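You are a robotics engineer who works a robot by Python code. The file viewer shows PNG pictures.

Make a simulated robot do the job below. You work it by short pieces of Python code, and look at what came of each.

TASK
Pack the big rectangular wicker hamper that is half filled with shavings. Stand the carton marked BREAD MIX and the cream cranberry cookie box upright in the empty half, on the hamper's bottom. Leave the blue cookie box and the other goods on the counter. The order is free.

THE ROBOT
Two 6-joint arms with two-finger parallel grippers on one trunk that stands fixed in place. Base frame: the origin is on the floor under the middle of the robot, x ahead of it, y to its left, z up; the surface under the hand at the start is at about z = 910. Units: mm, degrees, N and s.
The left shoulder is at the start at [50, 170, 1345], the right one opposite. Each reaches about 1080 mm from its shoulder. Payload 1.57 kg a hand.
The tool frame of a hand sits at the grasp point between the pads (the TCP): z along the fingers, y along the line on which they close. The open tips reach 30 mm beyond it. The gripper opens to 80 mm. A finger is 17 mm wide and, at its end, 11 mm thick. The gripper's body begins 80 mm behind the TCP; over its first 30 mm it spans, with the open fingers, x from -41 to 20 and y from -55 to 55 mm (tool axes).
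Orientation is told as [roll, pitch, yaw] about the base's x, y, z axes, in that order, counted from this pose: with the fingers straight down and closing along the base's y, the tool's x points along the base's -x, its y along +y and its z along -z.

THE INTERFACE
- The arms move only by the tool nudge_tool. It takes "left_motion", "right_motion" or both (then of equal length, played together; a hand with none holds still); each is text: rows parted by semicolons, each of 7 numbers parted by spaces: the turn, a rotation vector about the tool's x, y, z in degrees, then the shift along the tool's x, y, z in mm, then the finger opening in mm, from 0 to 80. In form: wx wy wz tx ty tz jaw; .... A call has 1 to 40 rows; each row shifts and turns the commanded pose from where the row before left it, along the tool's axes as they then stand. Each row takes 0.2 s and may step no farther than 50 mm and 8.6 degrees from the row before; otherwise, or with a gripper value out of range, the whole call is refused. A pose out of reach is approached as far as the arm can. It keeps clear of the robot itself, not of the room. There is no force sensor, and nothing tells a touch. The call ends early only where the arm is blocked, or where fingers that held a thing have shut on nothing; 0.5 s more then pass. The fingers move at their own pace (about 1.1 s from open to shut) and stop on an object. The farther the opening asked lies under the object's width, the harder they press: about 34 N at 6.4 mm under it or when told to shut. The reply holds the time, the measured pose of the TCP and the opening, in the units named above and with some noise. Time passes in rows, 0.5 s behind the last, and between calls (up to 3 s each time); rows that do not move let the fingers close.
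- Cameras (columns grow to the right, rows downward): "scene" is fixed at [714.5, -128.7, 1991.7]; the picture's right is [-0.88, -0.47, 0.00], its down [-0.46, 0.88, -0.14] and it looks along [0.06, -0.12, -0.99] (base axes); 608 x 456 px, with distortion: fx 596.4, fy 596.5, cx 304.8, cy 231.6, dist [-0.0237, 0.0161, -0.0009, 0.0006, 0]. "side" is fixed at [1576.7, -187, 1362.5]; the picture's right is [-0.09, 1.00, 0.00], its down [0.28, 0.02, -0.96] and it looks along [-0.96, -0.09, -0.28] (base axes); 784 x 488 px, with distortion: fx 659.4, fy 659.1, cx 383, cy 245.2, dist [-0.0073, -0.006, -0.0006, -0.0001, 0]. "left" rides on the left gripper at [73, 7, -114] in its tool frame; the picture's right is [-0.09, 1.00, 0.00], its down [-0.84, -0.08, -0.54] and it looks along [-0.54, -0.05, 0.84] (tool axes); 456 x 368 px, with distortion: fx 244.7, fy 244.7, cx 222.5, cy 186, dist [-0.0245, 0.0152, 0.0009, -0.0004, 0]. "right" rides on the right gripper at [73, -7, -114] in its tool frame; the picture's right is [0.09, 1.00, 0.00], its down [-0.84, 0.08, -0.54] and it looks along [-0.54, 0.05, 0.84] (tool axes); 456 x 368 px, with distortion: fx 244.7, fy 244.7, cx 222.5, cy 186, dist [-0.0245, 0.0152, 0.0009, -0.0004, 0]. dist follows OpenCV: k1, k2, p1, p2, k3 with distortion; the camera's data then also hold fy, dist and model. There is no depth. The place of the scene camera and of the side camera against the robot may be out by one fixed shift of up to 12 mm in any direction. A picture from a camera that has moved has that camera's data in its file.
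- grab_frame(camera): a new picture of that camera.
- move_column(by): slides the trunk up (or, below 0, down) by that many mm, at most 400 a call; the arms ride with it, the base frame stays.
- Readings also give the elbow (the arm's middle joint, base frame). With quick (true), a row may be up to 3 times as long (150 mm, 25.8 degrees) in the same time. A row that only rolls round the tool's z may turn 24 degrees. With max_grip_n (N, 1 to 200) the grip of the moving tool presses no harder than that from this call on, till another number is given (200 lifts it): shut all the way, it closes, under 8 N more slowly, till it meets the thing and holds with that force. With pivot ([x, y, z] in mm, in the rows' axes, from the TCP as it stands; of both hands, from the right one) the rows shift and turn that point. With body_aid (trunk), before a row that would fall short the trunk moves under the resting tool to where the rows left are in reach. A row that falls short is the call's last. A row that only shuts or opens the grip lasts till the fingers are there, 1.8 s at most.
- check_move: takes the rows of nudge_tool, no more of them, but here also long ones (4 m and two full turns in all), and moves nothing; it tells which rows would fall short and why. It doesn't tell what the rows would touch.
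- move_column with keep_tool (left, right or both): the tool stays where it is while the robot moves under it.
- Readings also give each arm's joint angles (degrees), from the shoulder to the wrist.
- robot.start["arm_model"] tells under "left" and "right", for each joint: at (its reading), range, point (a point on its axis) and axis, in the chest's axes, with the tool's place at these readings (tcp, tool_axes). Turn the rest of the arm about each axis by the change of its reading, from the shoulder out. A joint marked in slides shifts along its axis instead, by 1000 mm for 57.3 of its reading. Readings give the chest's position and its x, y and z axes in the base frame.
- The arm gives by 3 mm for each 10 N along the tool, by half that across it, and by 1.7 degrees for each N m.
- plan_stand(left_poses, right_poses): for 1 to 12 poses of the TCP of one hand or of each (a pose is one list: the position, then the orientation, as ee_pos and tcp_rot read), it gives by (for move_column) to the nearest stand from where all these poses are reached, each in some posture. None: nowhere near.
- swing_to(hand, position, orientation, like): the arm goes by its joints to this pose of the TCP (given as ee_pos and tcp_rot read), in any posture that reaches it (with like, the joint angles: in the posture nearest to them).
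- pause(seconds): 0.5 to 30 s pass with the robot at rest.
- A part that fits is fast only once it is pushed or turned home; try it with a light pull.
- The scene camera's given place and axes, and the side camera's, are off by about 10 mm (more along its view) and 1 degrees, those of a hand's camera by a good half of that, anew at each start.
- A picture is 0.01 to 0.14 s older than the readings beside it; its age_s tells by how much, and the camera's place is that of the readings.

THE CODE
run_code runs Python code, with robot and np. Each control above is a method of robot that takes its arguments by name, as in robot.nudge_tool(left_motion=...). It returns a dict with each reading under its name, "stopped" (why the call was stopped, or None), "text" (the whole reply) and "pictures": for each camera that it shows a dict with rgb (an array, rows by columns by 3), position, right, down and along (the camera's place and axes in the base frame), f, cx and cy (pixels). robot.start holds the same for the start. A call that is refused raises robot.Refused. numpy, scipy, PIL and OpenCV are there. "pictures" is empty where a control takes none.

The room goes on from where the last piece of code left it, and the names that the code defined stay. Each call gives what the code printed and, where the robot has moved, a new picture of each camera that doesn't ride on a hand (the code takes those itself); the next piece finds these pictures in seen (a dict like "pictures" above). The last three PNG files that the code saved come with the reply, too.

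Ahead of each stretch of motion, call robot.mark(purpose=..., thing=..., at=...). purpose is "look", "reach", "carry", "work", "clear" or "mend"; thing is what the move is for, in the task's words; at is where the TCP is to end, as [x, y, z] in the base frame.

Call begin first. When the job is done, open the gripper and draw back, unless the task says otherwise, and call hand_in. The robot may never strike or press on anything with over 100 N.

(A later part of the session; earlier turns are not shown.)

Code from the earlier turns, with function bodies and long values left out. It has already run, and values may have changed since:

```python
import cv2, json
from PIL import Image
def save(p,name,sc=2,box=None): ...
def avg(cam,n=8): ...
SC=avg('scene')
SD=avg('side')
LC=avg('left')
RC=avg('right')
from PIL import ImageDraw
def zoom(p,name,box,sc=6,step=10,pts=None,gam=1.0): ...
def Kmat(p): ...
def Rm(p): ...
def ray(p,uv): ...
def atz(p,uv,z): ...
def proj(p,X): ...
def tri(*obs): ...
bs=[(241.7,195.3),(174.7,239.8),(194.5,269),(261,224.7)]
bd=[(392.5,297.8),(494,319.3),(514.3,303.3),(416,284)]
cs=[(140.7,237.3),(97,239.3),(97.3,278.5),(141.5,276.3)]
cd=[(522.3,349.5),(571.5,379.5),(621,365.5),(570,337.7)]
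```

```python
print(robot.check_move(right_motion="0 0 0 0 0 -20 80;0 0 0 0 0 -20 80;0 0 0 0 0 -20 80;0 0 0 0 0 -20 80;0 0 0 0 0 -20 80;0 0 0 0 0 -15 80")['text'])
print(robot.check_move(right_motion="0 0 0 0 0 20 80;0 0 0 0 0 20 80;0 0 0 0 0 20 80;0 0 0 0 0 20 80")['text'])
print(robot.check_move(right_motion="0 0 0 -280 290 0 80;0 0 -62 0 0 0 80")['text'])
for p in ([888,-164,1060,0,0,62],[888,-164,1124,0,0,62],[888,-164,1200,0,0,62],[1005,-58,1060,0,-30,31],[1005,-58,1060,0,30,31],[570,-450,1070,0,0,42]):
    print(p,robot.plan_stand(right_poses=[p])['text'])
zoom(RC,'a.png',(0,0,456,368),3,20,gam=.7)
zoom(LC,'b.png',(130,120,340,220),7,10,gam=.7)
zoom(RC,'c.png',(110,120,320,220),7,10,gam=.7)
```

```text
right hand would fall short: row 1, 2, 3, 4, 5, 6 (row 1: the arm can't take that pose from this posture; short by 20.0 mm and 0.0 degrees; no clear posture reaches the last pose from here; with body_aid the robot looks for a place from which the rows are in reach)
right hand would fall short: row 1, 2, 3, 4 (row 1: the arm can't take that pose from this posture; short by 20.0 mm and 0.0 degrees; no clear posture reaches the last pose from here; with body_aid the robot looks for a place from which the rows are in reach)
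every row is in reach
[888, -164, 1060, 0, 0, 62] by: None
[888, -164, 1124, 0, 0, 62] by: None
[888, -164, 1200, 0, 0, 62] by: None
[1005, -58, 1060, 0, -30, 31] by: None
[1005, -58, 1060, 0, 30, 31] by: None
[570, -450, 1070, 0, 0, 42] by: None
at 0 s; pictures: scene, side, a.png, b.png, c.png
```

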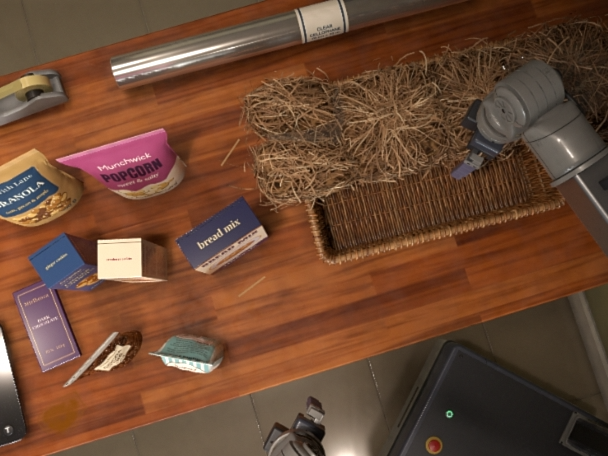

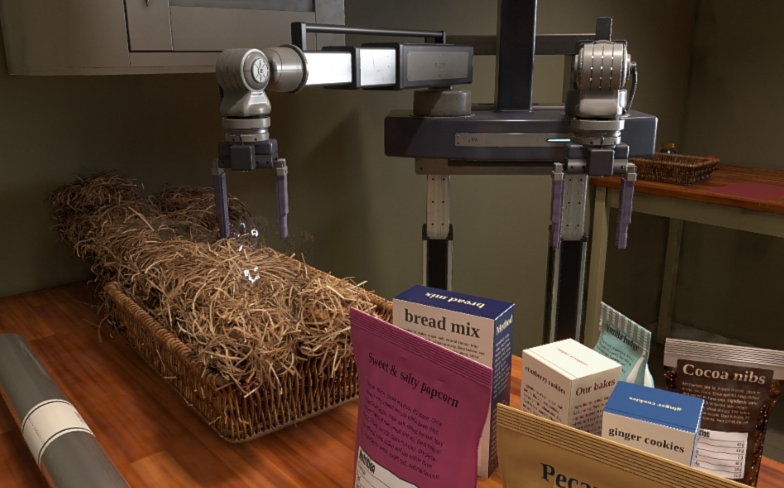

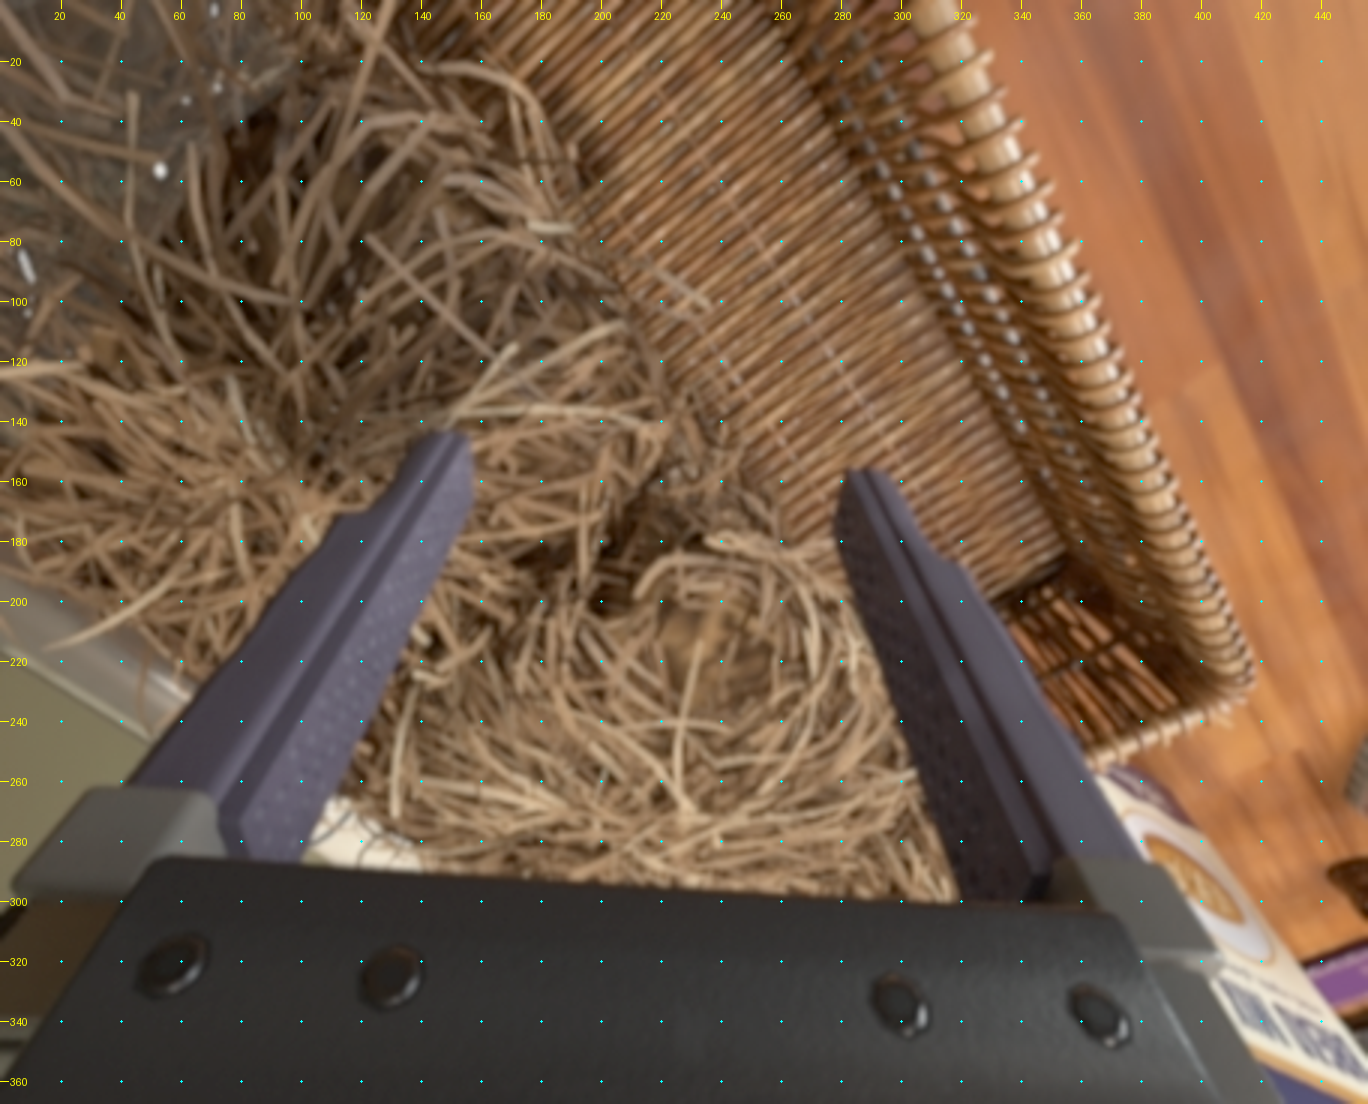

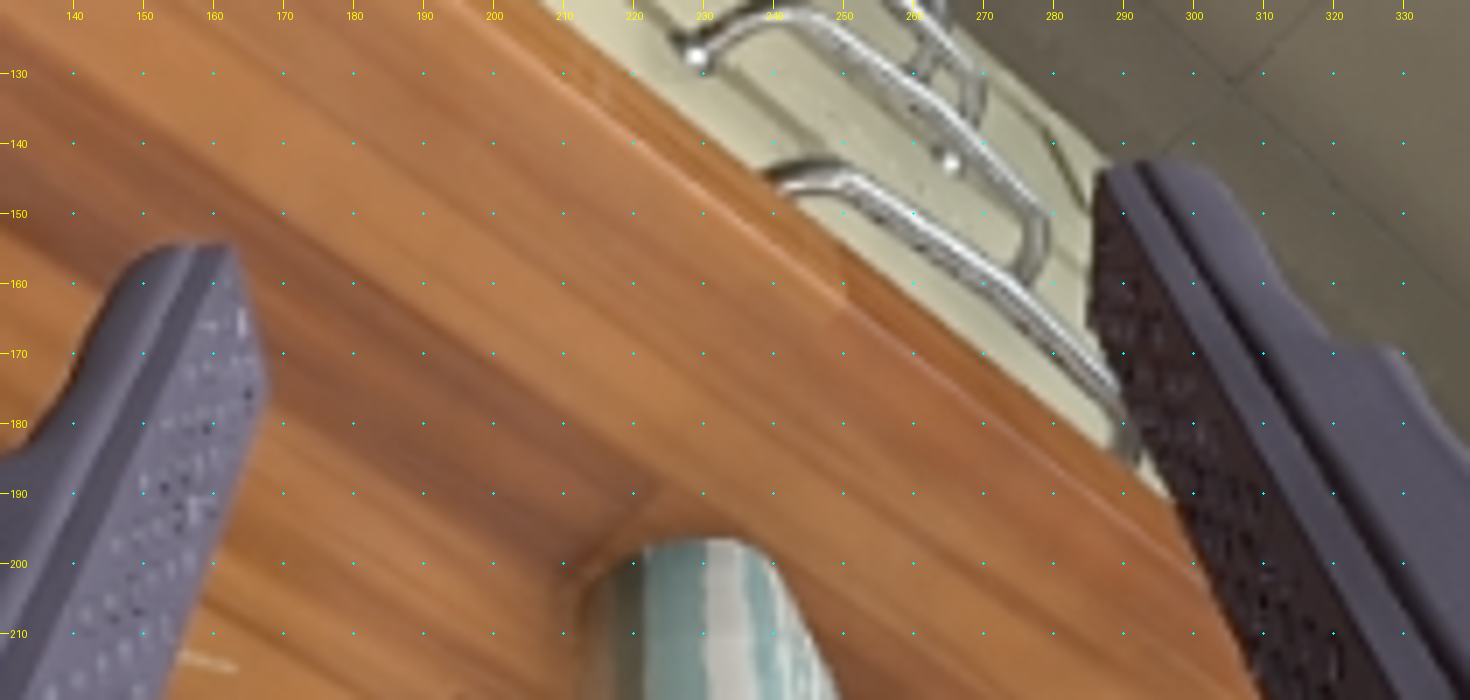

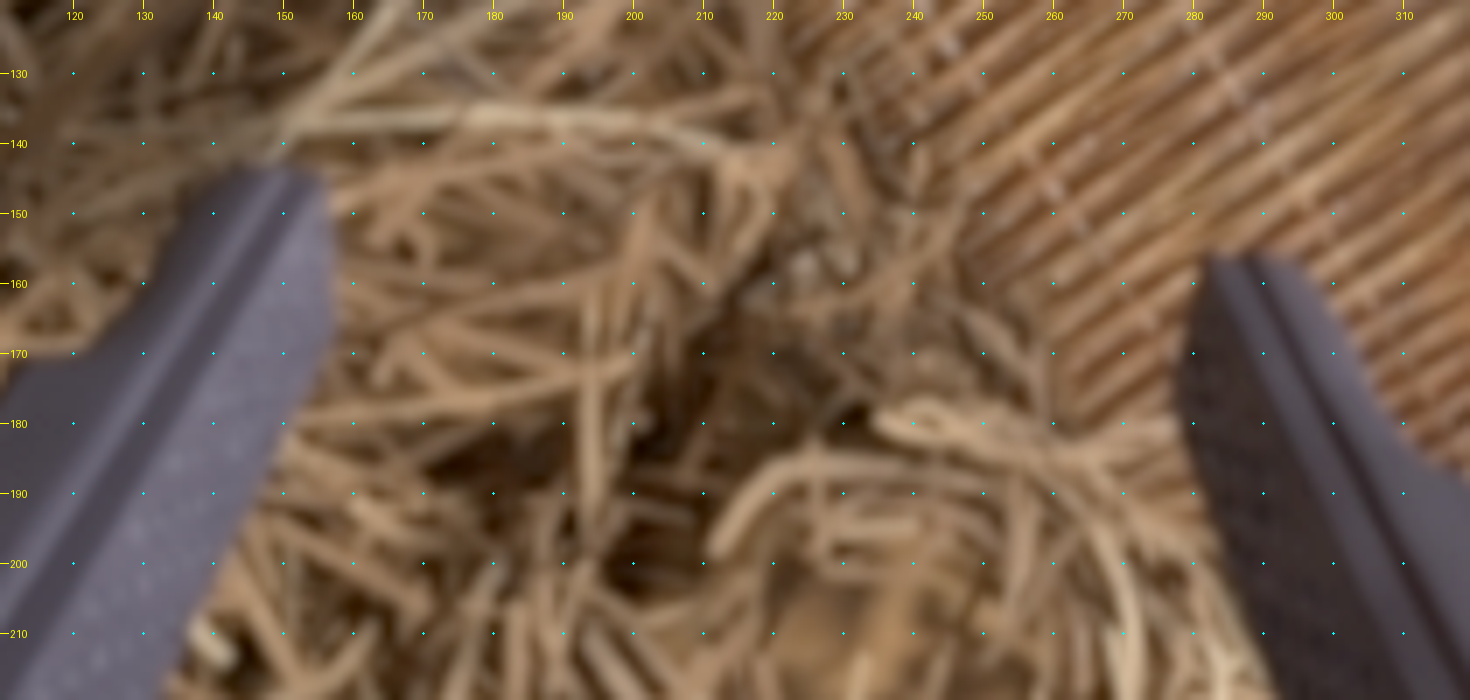

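```python
from scipy.spatial.transform import Rotation as Rot
from scipy.optimize import least_squares
R0_=np.diag([-1.,1,-1])
def toolR(rpy): return Rot.from_euler('xyz',rpy,degrees=True).as_matrix()@R0_
def corr(p,v):
    q=dict(p); R=Rm(p); U,_,Vt=np.linalg.svd(R); R=U@Vt
    q['position']=np.array(p['position'])+R.T@v[:3]
    R2=Rot.from_rotvec(np.radians(v[3:6])).as_matrix()@R
    q['right'],q['down'],q['along']=R2; return q
def boxpts(b,z0):
    cx,cy,yaw,L,W,H=b; u=np.array([np.cos(np.radians(yaw)),np.sin(np.radians(yaw)),0]); w=np.array([-u[1],u[0],0])
    c=np.array([cx,cy,z0]); B=[c+a*L/2*u+b_*W/2*w for a,b_ in((-1,-1),(1,-1),(1,1),(-1,1))]
    return np.array([x+[0,0,H] for x in B]+B)   # 0-3 top A B C D, 4-7 bottom
Lp=np.array([639.8,37.5,1124.]);Rp=np.array([606.3,-464.,1124.])
print(LC['position'],RC['position'])
# obs: (camname,pic,kind,idx/point,uv,sigma)
OBS=[]
for i in range(4):
    OBS+= [('sc',SC,'B',i,bs[i],.5),('sd',SD,'B',i,bd[i],.5),('sc',SC,'C',i,cs[i],.5),('sd',SD,'C',i,cd[i],.5)]
OBS+=[('sc',SC,'B',7,(268,237.3),.8),('sc',SC,'B',6,(211,275),.8),('sd',SD,'B',5,(487.5,477.5),.6),('sc',SC,'C',7,(167,280),.8),('sc',SC,'C',4,(166,247.5),1),
 ('l',LC,'B',6,(164,240),.6),('l',LC,'B',4,(97.5,221.5),.8),('l',LC,'C',7,(195,262.5),.6),('l',LC,'C',6,(214.3,278.3),.8),('l',LC,'C',4,(174,272.5),1)]
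OBS+=[('sd',SD,'P',Lp+[4,-45.5,-30],(555.5,247),1),('sd',SD,'P',Lp+[4,45.5,-30],(620.5,247.7),1),('sd',SD,'P',Rp+[4,-45.5,-30],(224.3,236.5),1),('sd',SD,'P',Rp+[4,45.5,-30],(282,237.3),1),
 ('sc',SC,'P',Rp+[0,50,-28],(454.3,177.5),1.2),('sc',SC,'P',Lp+[0,-50,-28],(314.5,398.5),1.5)]
for nm,P,C,uvs in (('l',Lp,LC,[(162.5,154.5),(168,175.5),(286,144),(284.8,165)]),('r',Rp,RC,[(155.5,144.5),(157.5,165),(282,156),(277,177)])):
    for d,uv in zip([(-8.5,-40,-30),(8.5,-40,-30),(-8.5,40,-30),(8.5,40,-30)],uvs):
        print(nm,proj(C,P+d),uv); OBS.append((nm,C,'P',P+d,uv,1.5))
OBS+=[('sc',SC,'F',0,(336,251),1.5),('r',RC,'F',0,(355,183),1.5)]
cams=['sc','sd','l','r']
def unpack(x): return {c:x[6*i:6*i+6] for i,c in enumerate(cams)},x[24:30],x[30:36],x[36],x[37:].reshape(-1,3)
def res(x,show=False):
    cv_,B,C,z0,F=unpack(x); r=[]
    for c,p,k,i,uv,sg in OBS:
        X=boxpts(B,z0)[i] if k=='B' else boxpts(C,z0)[i] if k=='C' else F[i] if k=='F' else i
        e=(proj(corr(p,cv_[c]),X)[0]-uv); r+=list(e/sg)
        if show: print(c,k,i,e)
    for c in cams:
        r+=list(cv_[c]/(np.array([9,9,14,.7,.7,.7]) if c in('sc','sd') else np.array([3,3,5,.4,.4,.4])))
    r.append((z0-910)/4)
    return np.array(r)
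x0=np.r_[np.zeros(24),888,-170,62,122,54,190,1005,-65,31,68,59,180,910,718,-250,918]
sol=least_squares(res,x0); res(sol.x,True); CV,B,C,Z0,F=unpack(sol.x); print(CV,B,C,Z0,F,sep='\n')
print(np.sqrt(np.diag(np.linalg.inv(sol.jac.T@sol.jac)))[24:])
```

```text
[ 567.1   43.3 1238.7] [ 532.8 -471.1 1237.4]
l [[161.3 153.8]] (162.5, 154.5)
l [[166.9 176.3]] (168, 175.5)
l [[285.5 143.2]] (286, 144)
l [[284.4 166.8]] (284.8, 165)
r [[161.2 145.2]] (155.5, 144.5)
r [[162.3 168.8]] (157.5, 165)
r [[285.9 155.8]] (282, 156)
r [[280.2 178.2]] (277, 177)
sc B 0 [1.4 1. ]
sd B 0 [ 0.2 -0.7]
sc C 0 [-0.4  0.3]
sd C 0 [-0.2  0.5]
sc B 1 [0.4 0. ]
sd B 1 [ 0.2 -0.1]
sc C 1 [-0.2  0.5]
sd C 1 [-0.4 -0.2]
sc B 2 [-1.3 -0.5]
sd B 2 [-0.5  0.5]
sc C 2 [-0.1 -0.4]
sd C 2 [ 0.5 -0.4]
sc B 3 [ 0.4 -0.3]
sd B 3 [0.2 0.1]
sc C 3 [-0.5 -0.4]
sd C 3 [-0.   0.4]
sc B 7 [0.4 0.6]
sc B 6 [ 0.9 -0.6]
sd B 5 [-0.   0.2]
sc C 7 [0.2 0.4]
sc C 4 [0.4 0.7]
l B 6 [ 1.4 -2.9]
l B 4 [-1.5 11. ]
l C 7 [-0.3 -1.8]
l C 6 [-0.4  0.2]
l C 4 [-1.2 -2.2]
sd P [ 643.8   -8.  1094. ] [ 0.5 -0.6]
sd P [ 643.8   83.  1094. ] [-0.5 -0.6]
sd P [ 610.3 -509.5 1094. ] [-0.   0.1]
sd P [ 610.3 -418.5 1094. ] [ 0.1 -0.1]
sc P [ 606.3 -414.  1096. ] [-1.9 -2.2]
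sc P [ 639.8  -12.5 1096. ] [-0.  -0.1]
l P [ 631.3   -2.5 1094. ] [ 1.  -4.2]
l P [ 648.3   -2.5 1094. ] [ 0.3 -2.9]
l P [ 631.3   77.5 1094. ] [0.4 1.3]
l P [ 648.3   77.5 1094. ] [-0.3  3.6]
r P [ 597.8 -504.  1094. ] [ 0.8 -1. ]
r P [ 614.8 -504.  1094. ] [-0.   2.4]
r P [ 597.8 -424.  1094. ] [ 0.  -1.3]
r P [ 614.8 -424.  1094. ] [-0.7  0.4]
sc F 0 [-0.4 -0.8]
r F 0 [ 0.5 -0.5]
{'sc': array([ -6. ,  -6.1, -16.7,   1.1,  -0.3,  -0.1]), 'sd': array([-5.3,  4.1, -1.1, -0.4, -0.9, -0.7]), 'l': array([ 4.3, -0.9, -2.2,  0.6,  1.4,  2.7]), 'r': array([ 2.2,  0.7,  1.3, -0. , -0.2,  0.2])}
[ 886.5 -165.4   60.9  123.8   52.5  189.5]
[1005.6  -59.    30.7   67.8   59.5  179.6]
909.3000021791792
[[ 712.5 -243.6  916.5]]
[1.3 1.3 0.3 0.6 0.6 1.1 1.7 1.6 0.4 0.5 0.5 1.3 1.4 2.5 2.5 5.1]
at 0 s; pictures: none, as the robot has not moved
```

```python
OBS=[o if not(o[0]=='l' and o[2]=='B' and o[3]==4) else ('l',LC,'B',7,(97.5,221.5),.8) for o in OBS]
sol=least_squares(res,x0); print(np.abs(res(sol.x)).max(),sol.cost); CV,B,C,Z0,F=unpack(sol.x); print(CV,B,C,Z0,F,sep='\n')
SCc,SDc,LCc,RCc=corr(SC,CV['sc']),corr(SD,CV['sd']),corr(LC,CV['l']),corr(RC,CV['r'])
zf=F[0][2]
print('floor edge sc',[atz(SCc,uv,zf) for uv in [(336,251),(450,221),(531,199),(324,200),(522,150)]])
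print('floor edge r',[atz(RCc,uv,zf) for uv in [(355,183),(310,105),(255,0)]])
print('shav r',[atz(RCc,uv,zf) for uv in [(260,178),(245,140),(215,100),(190,50),(160,10)]])
for z in (zf,980,1020): print('shav sc',z,[atz(SCc,uv,z) for uv in [(325,197),(355,184),(396,181),(415,174),(445,165),(490,162),(507,158)]])
# rim line by two planes
def plane(p,a,b):
    o,d1=ray(p,a);_,d2=ray(p,b);n=np.cross(d1,d2);return o,n/np.linalg.norm(n)
o,n=plane(SCc,(340,258),(550,205))
for uv in [(312,5),(352,85),(385,160),(405,205)]:
    oo,d=ray(RCc,uv); print('rim',oo+d*((o-oo)@n)/(d@n))
oo,d=ray(LCc,(10,195)); print('rim',oo+d*((o-oo)@n)/(d@n))
print('blue',[tri((SCc,a),(SDc,b)) for a,b in [((64,232),(602.5,411)),((29,257),(694,432)),((49,288),(703,400)),((84,262),(618,380.5))]])
print('popcorn',[tri((SCc,a),(SDc,b)) for a,b in [((163,128),(350,307)),((56,160),(492,368))]])
print('fudge',[tri((SCc,a),(SDc,b)) for a,b in [((149,352),(650.5,332)),((212,363),(600.5,300.5))]])
```

```text
1.5874755349715257 17.49045316248695
{'sc': array([-10.7,  -6.5, -14. ,   1.1,  -0.5,   0.5]), 'sd': array([ 0. ,  0.7, -0. , -0.2, -0.6, -0.6]), 'l': array([-0.8, -1.1, -2.4,  0.6, -0.1,  0. ]), 'r': array([ 2.3,  0.7,  1.3,  0. , -0.2,  0.2])}
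[ 886.9 -163.7   62.4  122.5   54.4  189. ]
[1003.2  -56.7   31.1   67.7   59.4  178.9]
911.2089258767473
[[ 713.  -243.8  916.5]]
floor edge sc [array([ 712.1, -243.1,  916.5]), array([ 552.4, -392.5,  916.5]), array([ 437.5, -501.6,  916.5]), array([ 776.1, -316.3,  916.5]), array([ 493.1, -577.8,  916.5])]
floor edge r [array([ 713.7, -244.1,  916.5]), array([ 604.5, -348.2,  916.5]), array([ 503.9, -436.9,  916.5])]
shav r [array([ 719.1, -393. ,  916.5]), array([ 660.3, -424.8,  916.5]), array([ 610.4, -470.6,  916.5]), array([ 557. , -503.8,  916.5]), array([ 522.2, -536.7,  916.5])]
shav sc 916.4945812883749 [array([ 777.2, -322.1,  916.5]), array([ 739.6, -370.3,  916.5]), array([ 675. , -411.8,  916.5]), array([ 649.8, -440.5,  916.5]), array([ 608.1, -482.6,  916.5]), array([ 536.2, -528.2,  916.5]), array([ 511.3, -550.4,  916.5])]
shav sc 980 [array([ 774.2, -310.8,  980. ]), array([ 738.8, -356.2,  980. ]), array([ 678. , -395.2,  980. ]), array([ 654.3, -422.3,  980. ]), array([ 615., -462.,  980.]), array([ 547.2, -504.9,  980. ]), array([ 523.8, -525.8,  980. ])]
shav sc 1020 [array([ 772.3, -303.7, 1020. ]), array([ 738.3, -347.3, 1020. ]), array([ 679.9, -384.8, 1020. ]), array([ 657.1, -410.8, 1020. ]), array([ 619.3, -448.9, 1020. ]), array([ 554.2, -490.2, 1020. ]), array([ 531.7, -510.3, 1020. ])]
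rim [ 510.8 -401.3 1004.1]
rim [ 562.9 -353.  1012.8]
rim [ 629.2 -292.2 1013.7]
rim [ 681.2 -244.5 1015.5]
rim [ 707.2 -221.4 1006.4]
blue [(array([1098.9,  -50.3, 1089.4]), [np.float64(0.1891029550281436), np.float64(0.1891029550281812)]), (array([1126.7,    9.5, 1089.9]), [np.float64(0.9495942655331926), np.float64(0.94959426553336)]), (array([1075.2,   35.7, 1088.7]), [np.float64(0.8606385682287376), np.float64(0.8606385682286976)]), (array([1047.6,  -25. , 1090.2]), [np.float64(0.28892345565589206), np.float64(0.288923455655847)])]
popcorn [(array([1027.2, -259.2, 1145. ]), [np.float64(0.616974814217442), np.float64(0.6169748142175526)]), (array([1141.7, -142. , 1145.6]), [np.float64(0.7956993820276654), np.float64(0.7956993820276801)])]
fudge [(array([ 895. ,   49.9, 1071.2]), [np.float64(1.2497837678661732), np.float64(1.249783767866044)]), (array([ 801.3,   18.4, 1071.4]), [np.float64(1.4739308520677348), np.float64(1.4739308520677021)])]
at 0 s; pictures: none, as the robot has not moved
```

```python
LW=220.
def poseR(yaw,lean): return toolR([0,-lean,yaw])
print(poseR(0,28)[:,2])
def rows(a,b,n,j0,j1=None,via=None):
    # a,b = (x,y,yaw,lean); wrist height stays the same
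    a=np.array(a,float);b=np.array(b,float); j1=j0 if j1 is None else j1
    def P(t):
        q=a+(b-a)*t
        if via is not None: q[:2]=(1-t)**2*a[:2]+2*t*(1-t)*np.array(via)+t*t*b[:2]
        return np.array([q[0],q[1],-LW*np.cos(np.radians(q[3]))]),poseR(q[2],q[3])
    ts=(1-np.cos(np.pi*np.arange(n+1)/n))/2; out=[]
    for t0,t1 in zip(ts,ts[1:]):
        (p0,r0),(p1,r1)=P(t0),P(t1)
        out.append(list(np.degrees(Rot.from_matrix(r0.T@r1).as_rotvec()))+list(r0.T@(p1-p0))+[j1])
    return ';'.join(' '.join('%.3f'%v for v in r) for r in out)
def show(r): print(r['stopped'],{k:r[k] for k in ('time','right_ee_pos','right_tcp_rot','right_finger_gap','right_joint angles','trunk travel left (down, up)','left_ee_pos')})
cur=(606.3,-464,0,0); tgt=(886.9,-163.7,62.4,0)
m=rows(cur,tgt,15,80)
ck=robot.check_move(right_motion=m)['text'];print(ck)
if 'every row' in ck:
    robot.mark(purpose='reach',thing='carton marked BREAD MIX',at=[886.9,-163.7,1066])
    r=robot.move_column(by=32);show(r)
    assert r['right_ee_pos'][2]>1150
    r=robot.nudge_tool(right_motion=m);show(r)
    R1=avg('right');S1=avg('scene');D1=avg('side')
    bp=boxpts(B,Z0)
    zoom(R1,'a.png',(0,0,456,368),3,20,[proj(corr(R1,CV['r']),bp[[0,1,2,3,0]])],gam=.7)
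    zoom(S1,'b.png',(290,60,608,280),4,20,gam=.8)
```

```text
[ 0.5  0.  -0.9]
every row is in reach
None {'time': 1.1, 'right_ee_pos': [607.5, -463.9, 1154.7], 'right_tcp_rot': [0.1, 0.1, -0.1], 'right_finger_gap': 80.1, 'right_joint angles': [27.8, 0.0, 6.6, 6.6, 0.0, -90.0, -27.9], 'trunk travel left (down, up)': [-882.0, 88.0], 'left_ee_pos': [640.3, 36.6, 1155.5]}
None {'time': 4.4, 'right_ee_pos': [887.5, -162.7, 1154.2], 'right_tcp_rot': [0.1, 0.2, 62.5], 'right_finger_gap': 80.1, 'right_joint angles': [-0.5, 0.0, 12.5, 12.5, -0.1, -90.0, -62.0], 'trunk travel left (down, up)': [-882.0, 88.0], 'left_ee_pos': [640.1, 36.9, 1155.7]}
at 4 s; pictures: scene, side, a.png, b.png
```

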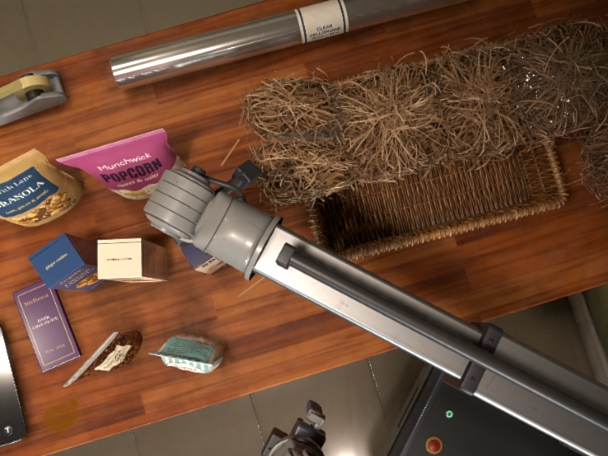

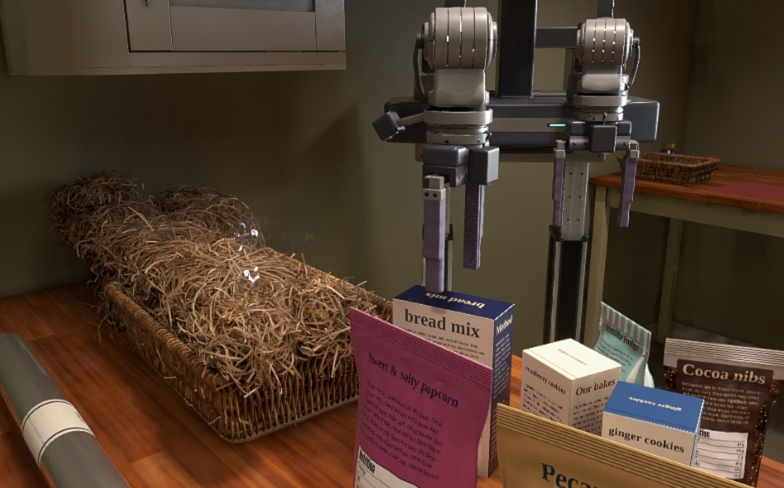

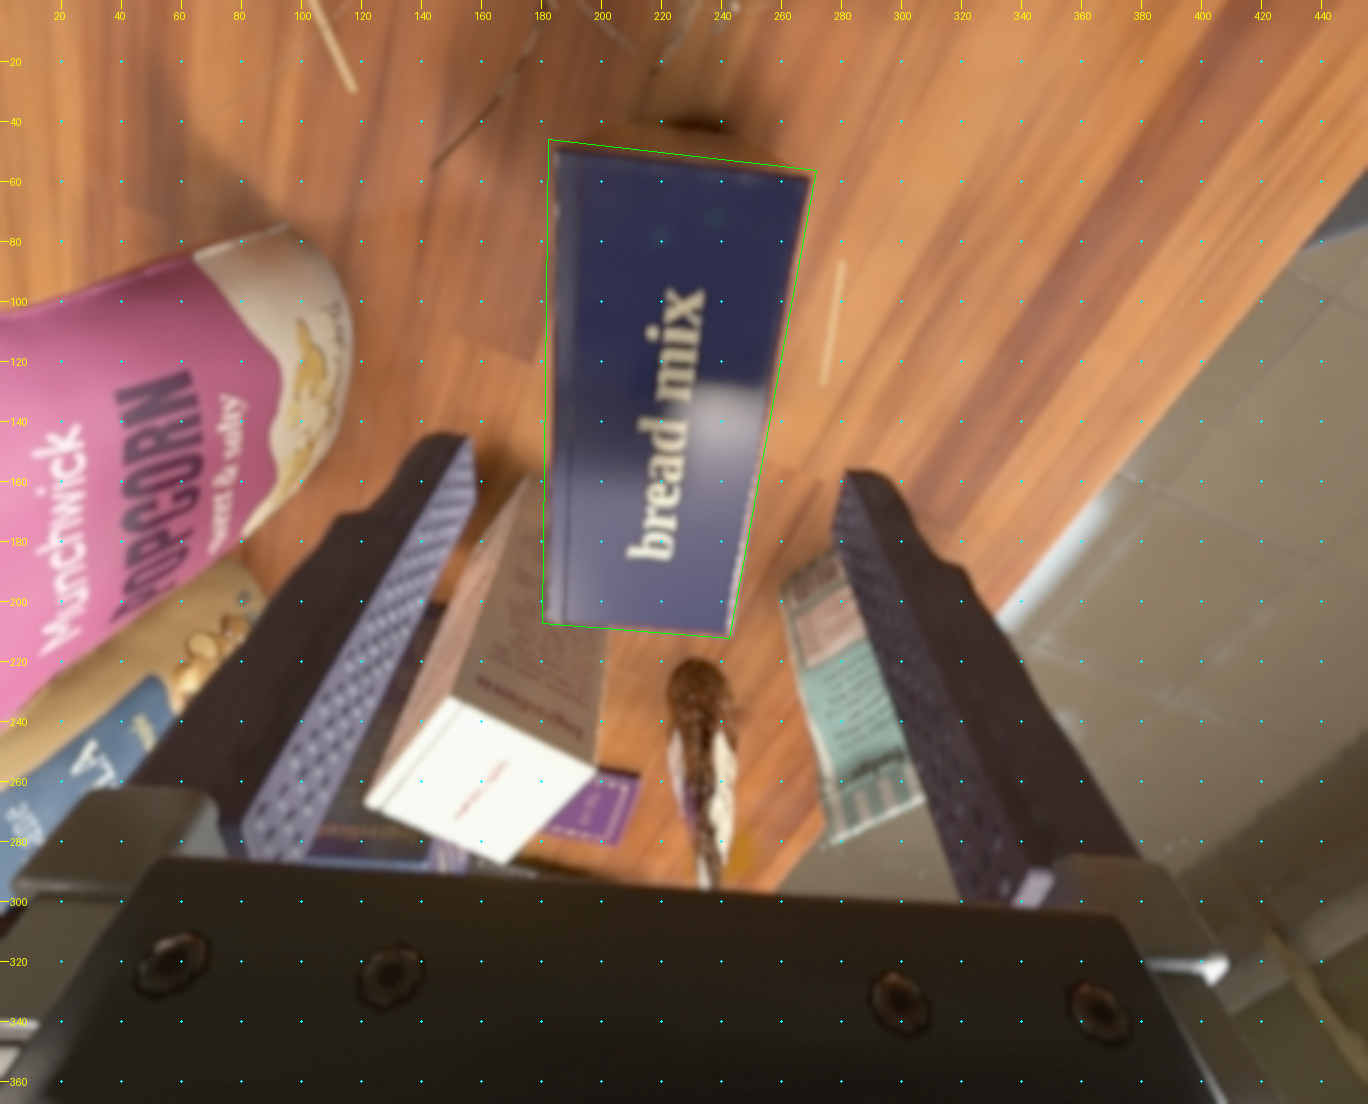

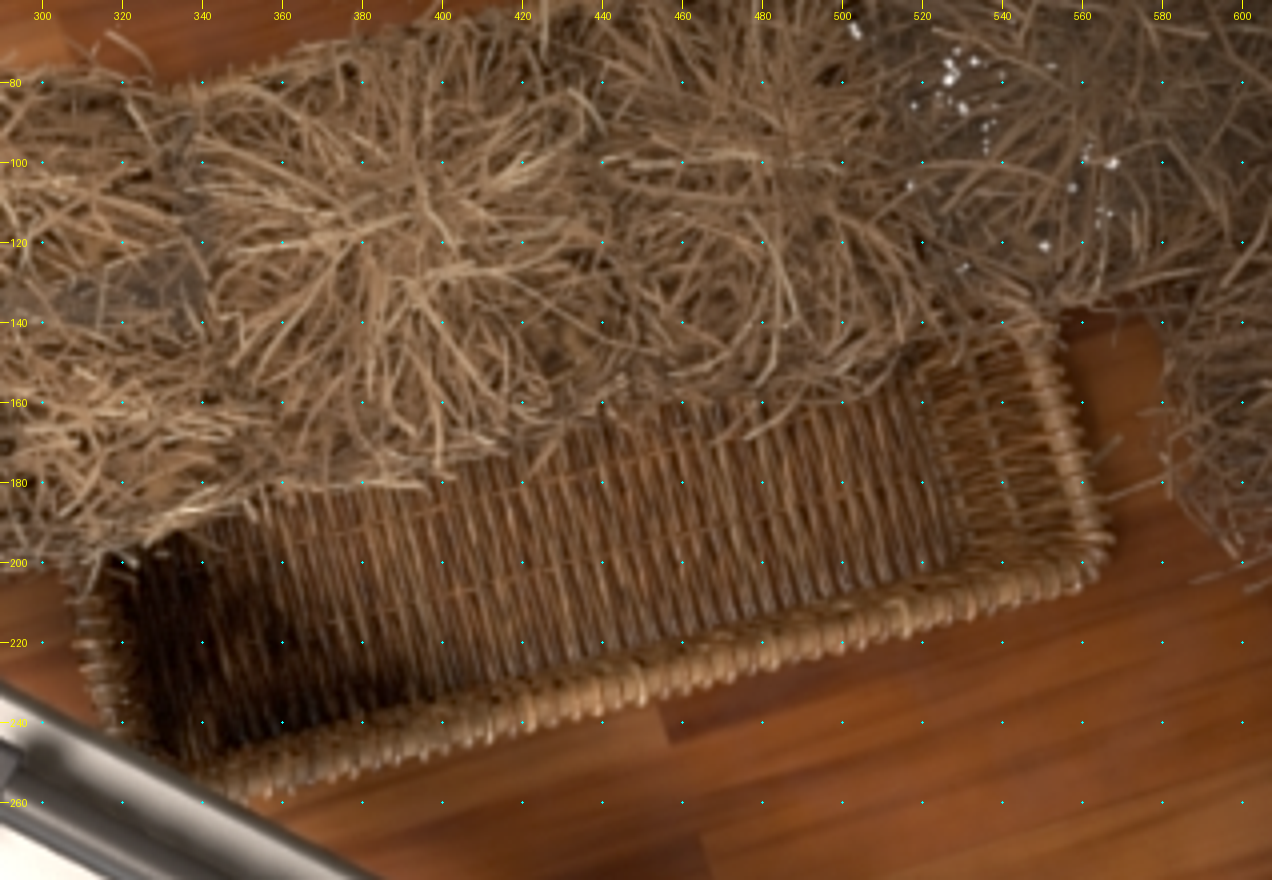

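```python
print('counter end',atz(SDc,(0,296),911),atz(SDc,(95,280),911))
for uv in [(345,68),(10,75),(128,73)]:
    o,d=ray(SDc,uv); print(uv,[o+d*(x-o[0])/d[0] for x in (300,0,-300)])
r=robot.move_column(by=-88);show(r)
r=robot.nudge_tool(right_motion="0 0 0 0 0 0 0",max_grip_n=22);show(r)
gB=r
R2=avg('right',4);zoom(R2,'a.png',(0,0,456,368),2,20,gam=.7)
print(proj(corr(R1,CV['r']),boxpts(C,Z0)[:4]))
```

```text
counter end [  417.3 -1037.    911. ] [ 311.7 -895.6  911. ]
(345, 68) [array([ 300. , -355.8, 1340. ]), array([   0. , -395.5, 1334.9]), array([-300. , -435.2, 1329.8])]
(10, 75) [array([  300. , -1020.7,  1331. ]), array([    0. , -1216.5,  1323.7]), array([ -300. , -1412.4,  1316.4])]
(128, 73) [array([ 300. , -779.5, 1333.2]), array([   0. , -918.7, 1326.4]), array([ -300. , -1057.9,  1319.7])]
None {'time': 6.0, 'right_ee_pos': [887.9, -163.1, 1067.8], 'right_tcp_rot': [-0.1, -0.1, 62.5], 'right_finger_gap': 80.1, 'right_joint angles': [-0.5, 0.0, 12.5, 12.5, 0.0, -89.8, -62.0], 'trunk travel left (down, up)': [-794.0, 176.0], 'left_ee_pos': [640.4, 38.0, 1068.8]}
None {'time': 7.8, 'right_ee_pos': [886.6, -162.1, 1066.9], 'right_tcp_rot': [0.2, -0.2, 62.5], 'right_finger_gap': 49.5, 'right_joint angles': [-0.5, 0.0, 12.5, 12.5, 0.2, -90.0, -62.1], 'trunk travel left (down, up)': [-794.0, 176.0], 'left_ee_pos': [641.6, 38.2, 1066.2]}
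[[147.1 232.7]
 [118.8 268.4]
 [165.4 288.2]
 [197.1 257.4]]
at 8 s; pictures: scene, side, a.png
```

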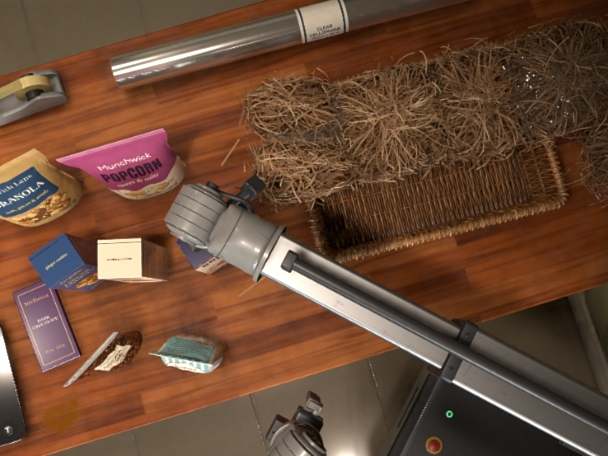

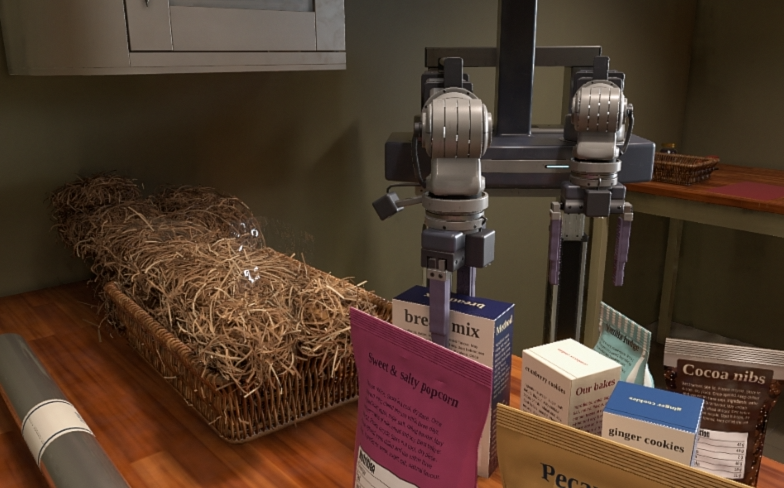

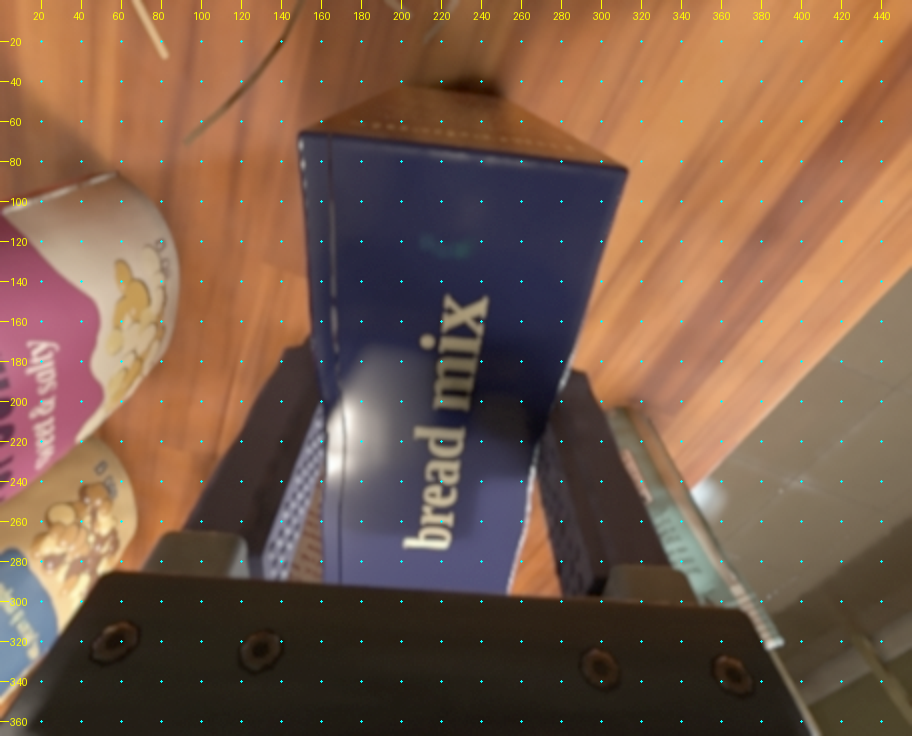

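```python
hu=np.array([np.cos(np.radians(43)),np.sin(np.radians(43))]); ht=np.array([hu[1],-hu[0]])
def H(s,t): return F[0][:2]+s*hu+t*ht
pB=H(-243,44);print(pB)
cur=(887.4,-162.8,62.5,0); tgt=(*pB,43,0)
m=rows(cur,tgt,18,0,via=(750,-255))
ck=robot.check_move(right_motion=m)['text'];print(ck)
print('cam px',proj(SDc,R2['position']))
zoom(seen['side'],'c.png',(350,160,520,300),6,10,[proj(SDc,R2['position'])],gam=.6)
if 'every row' in ck:
    robot.mark(purpose='carry',thing='carton marked BREAD MIX',at=[pB[0],pB[1],1072])
    r=robot.move_column(by=150);show(r)
    assert r['stopped'] is None and r['right_finger_gap']>45
    r=robot.nudge_tool(right_motion=m);show(r)
    R3=avg('right');S3=avg('scene');D3=avg('side')
    fp=boxpts([*pB,43,121,53,189],916.5)
    fl=[[*H(s,t),916.5] for s,t in ((0,100),(0,0),(-190,0),(-377,0),(-377,100))]
    zoom(R3,'a.png',(0,0,456,368),3,20,[proj(corr(R3,CV['r']),fp[[4,5,6,7,4]]),proj(corr(R3,CV['r']),fl)],gam=.7)
    zoom(S3,'b.png',(290,60,608,280),4,20,[proj(SCc,fp[[4,5,6,7,4]])],gam=.8)
```

```text
[ 565.3 -441.7]
right hand would fall short: row 16 (row 16: the arm can't take that pose from this posture; short by 9.0 mm and 0.0 degrees; another posture of the arm reaches the last pose; with body_aid the robot looks for a place from which the rows are in reach)
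cam px [[392.5 222.5]]
at 11 s; pictures: scene, side, c.png
```

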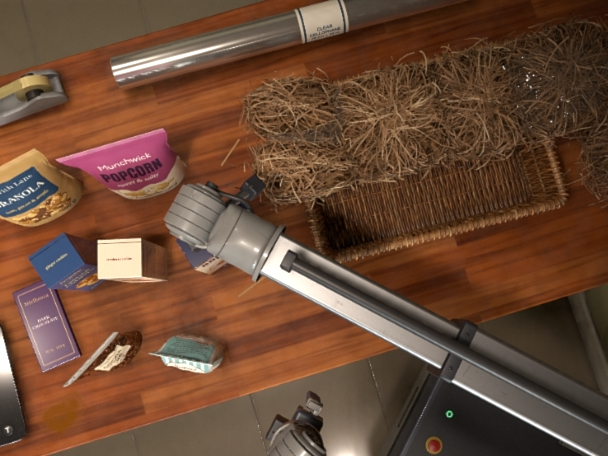

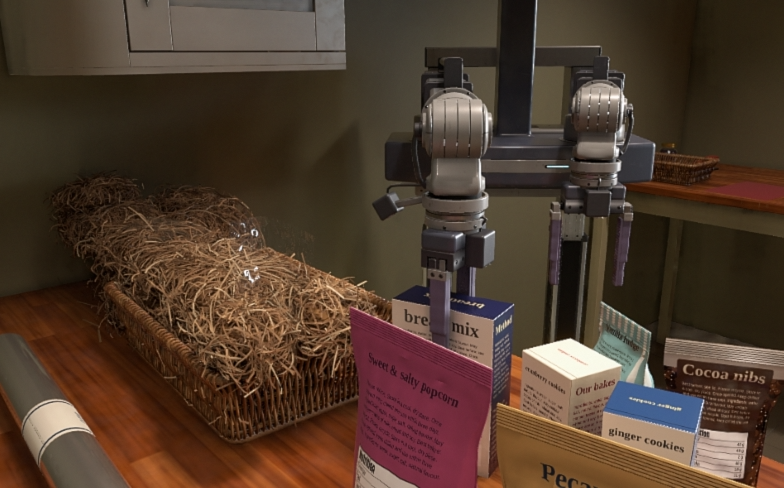

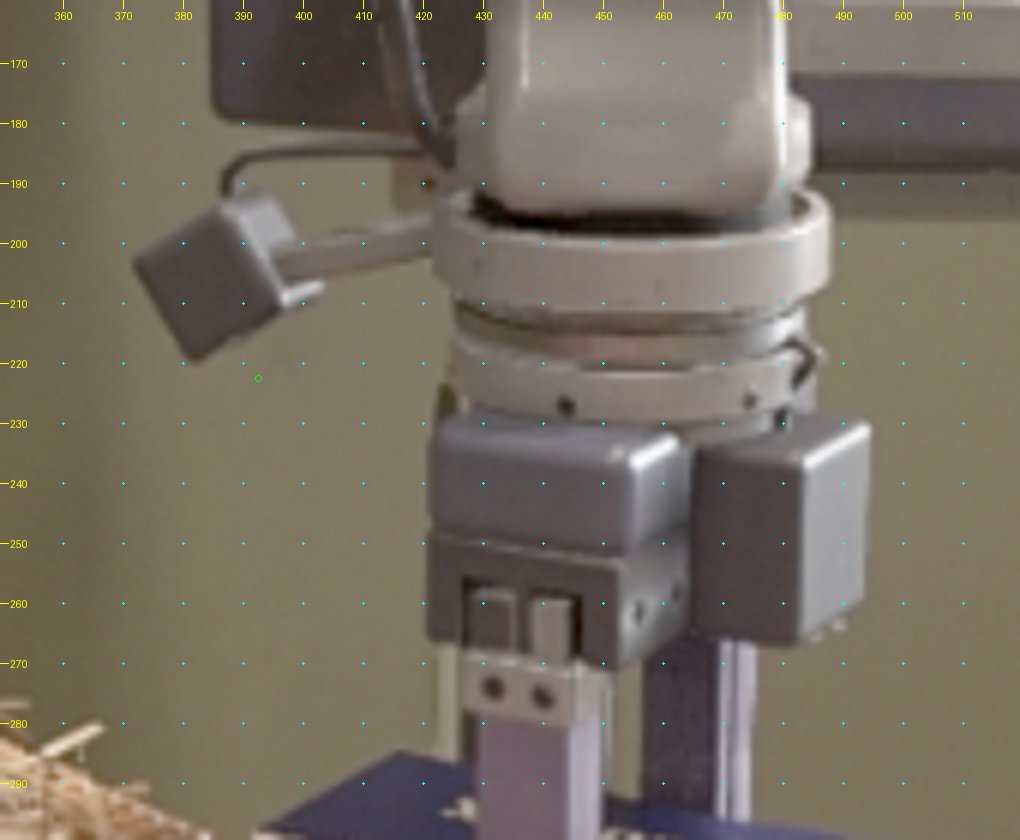

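```python
def addz(m,dz):
    R=[list(map(float,r.split())) for r in m.split(';')]; w=np.array([np.linalg.norm(r[3:6]) for r in R]); w/=w.sum()
    for r,k in zip(R,w): r[5]+=dz*k
    return ';'.join(' '.join('%.3f'%v for v in r) for r in R)
for dz in (-4,-3,-2,-1,-.5,0,.5,1,2,3,4):
    print(dz,robot.check_move(right_motion=addz(m,dz))['text'][:150])
print(robot.check_move(right_motion=rows(cur,tgt,18,0))['text'])
print(robot.check_move(right_motion=rows(cur,tgt,17,0,via=(750,-255)))['text'])
```

```text
-4 right hand would fall short: row 12, 14 (row 12: the arm can't take that pose from this posture; short by 25.0 mm and 1.0 degrees; no clear posture re
-3 right hand would fall short: row 13 (row 13: the arm can't take that pose from this posture; short by 34.0 mm and 1.0 degrees; no clear posture reache
-2 right hand would fall short: row 13 (row 13: the arm can't take that pose from this posture; short by 12.0 mm and 0.0 degrees; no clear posture reache
-1 right hand would fall short: row 14 (row 14: the arm can't take that pose from this posture; short by 22.0 mm and 1.0 degrees; another posture of the 
-0.5 right hand would fall short: row 16 (row 16: the arm can't take that pose from this posture; short by 9.0 mm and 0.0 degrees; another posture of the a
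0 right hand would fall short: row 16 (row 16: the arm can't take that pose from this posture; short by 9.0 mm and 0.0 degrees; another posture of the a
0.5 right hand would fall short: row 16 (row 16: the arm can't take that pose from this posture; short by 9.0 mm and 0.0 degrees; another posture of the a
1 every row is in reach
2 every row is in reach
3 right hand would fall short: row 11 (row 11: the arm can't take that pose from this posture; short by 10.0 mm and 0.0 degrees; no clear posture reache
4 right hand would fall short: row 9 (row 9: the arm can't take that pose from this posture; short by 13.0 mm and 1.0 degrees; no clear posture reaches 
every row is in reach
every row is in reach
at 14 s; pictures: scene, side
```

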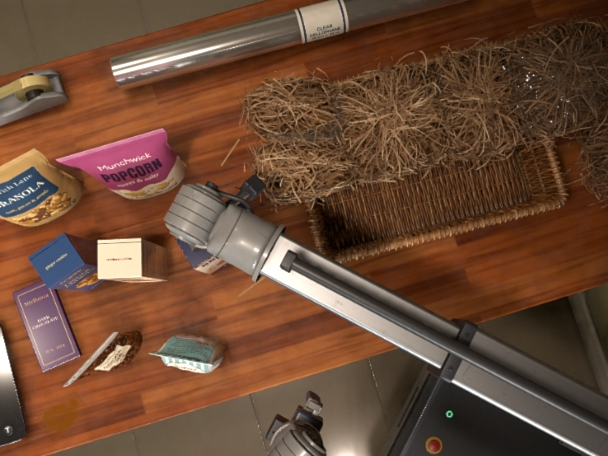

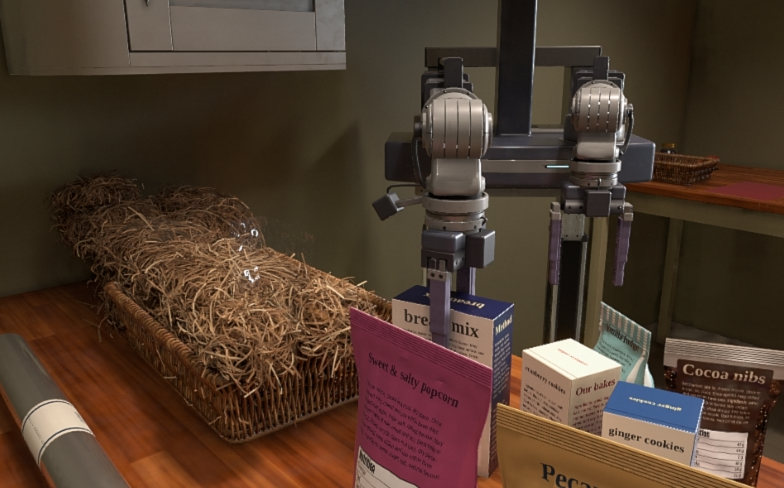

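```python
robot.mark(purpose='carry',thing='carton marked BREAD MIX',at=[pB[0],pB[1],1072])
r=robot.move_column(by=150);show(r)
assert r['stopped'] is None and r['right_finger_gap']>45
def ok(m):
    for dz in (0,1,-1,.5,-.5,2,-2,1.5,-1.5,3,-3):
        mm=addz(m,dz); t=robot.check_move(right_motion=mm)['text']
        if 'every row' in t: print('dz',dz); return mm
    raise Exception(t)
r=robot.nudge_tool(right_motion=ok(m));show(r)
R3=avg('right');S3=avg('scene');D3=avg('side')
fp=boxpts([*pB,43,121,53,189],916.5)
fl=[[*H(s,t),916.5] for s,t in ((0,100),(0,0),(-190,0),(-377,0),(-377,100))]
zoom(R3,'a.png',(0,0,456,368),3,20,[proj(corr(R3,CV['r']),fp[[4,5,6,7,4]]),proj(corr(R3,CV['r']),fl)],gam=.7)
zoom(S3,'b.png',(290,60,608,280),4,20,[proj(SCc,fp[[4,5,6,7,4]])],gam=.8)
hb=boxpts([*r['right_ee_pos'][:2],43,121,53,189],r['right_ee_pos'][2]-156)
zoom(D3,'c.png',(180,60,360,290),5,20,[proj(SDc,hb[[0,1,2,6,5,4,0]]),proj(SDc,hb[[1,5]])],gam=.7)
```

```text
None {'time': 16.5, 'right_ee_pos': [888.7, -162.5, 1217.1], 'right_tcp_rot': [0.3, -0.1, 62.5], 'right_finger_gap': 48.1, 'right_joint angles': [-0.5, 0.0, 12.5, 12.5, 0.2, -90.2, -62.0], 'trunk travel left (down, up)': [-944.0, 26.0], 'left_ee_pos': [641.4, 38.0, 1216.7]}
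dz 1
None {'time': 20.5, 'right_ee_pos': [565.1, -440.6, 1217.9], 'right_tcp_rot': [0.3, 0.2, 43.2], 'right_finger_gap': 47.4, 'right_joint angles': [27.7, 0.0, 5.2, 5.2, -0.1, -90.3, -70.9], 'trunk travel left (down, up)': [-944.0, 26.0], 'left_ee_pos': [641.3, 37.0, 1217.2]}
at 21 s; pictures: scene, side, a.png, b.png, c.png
```

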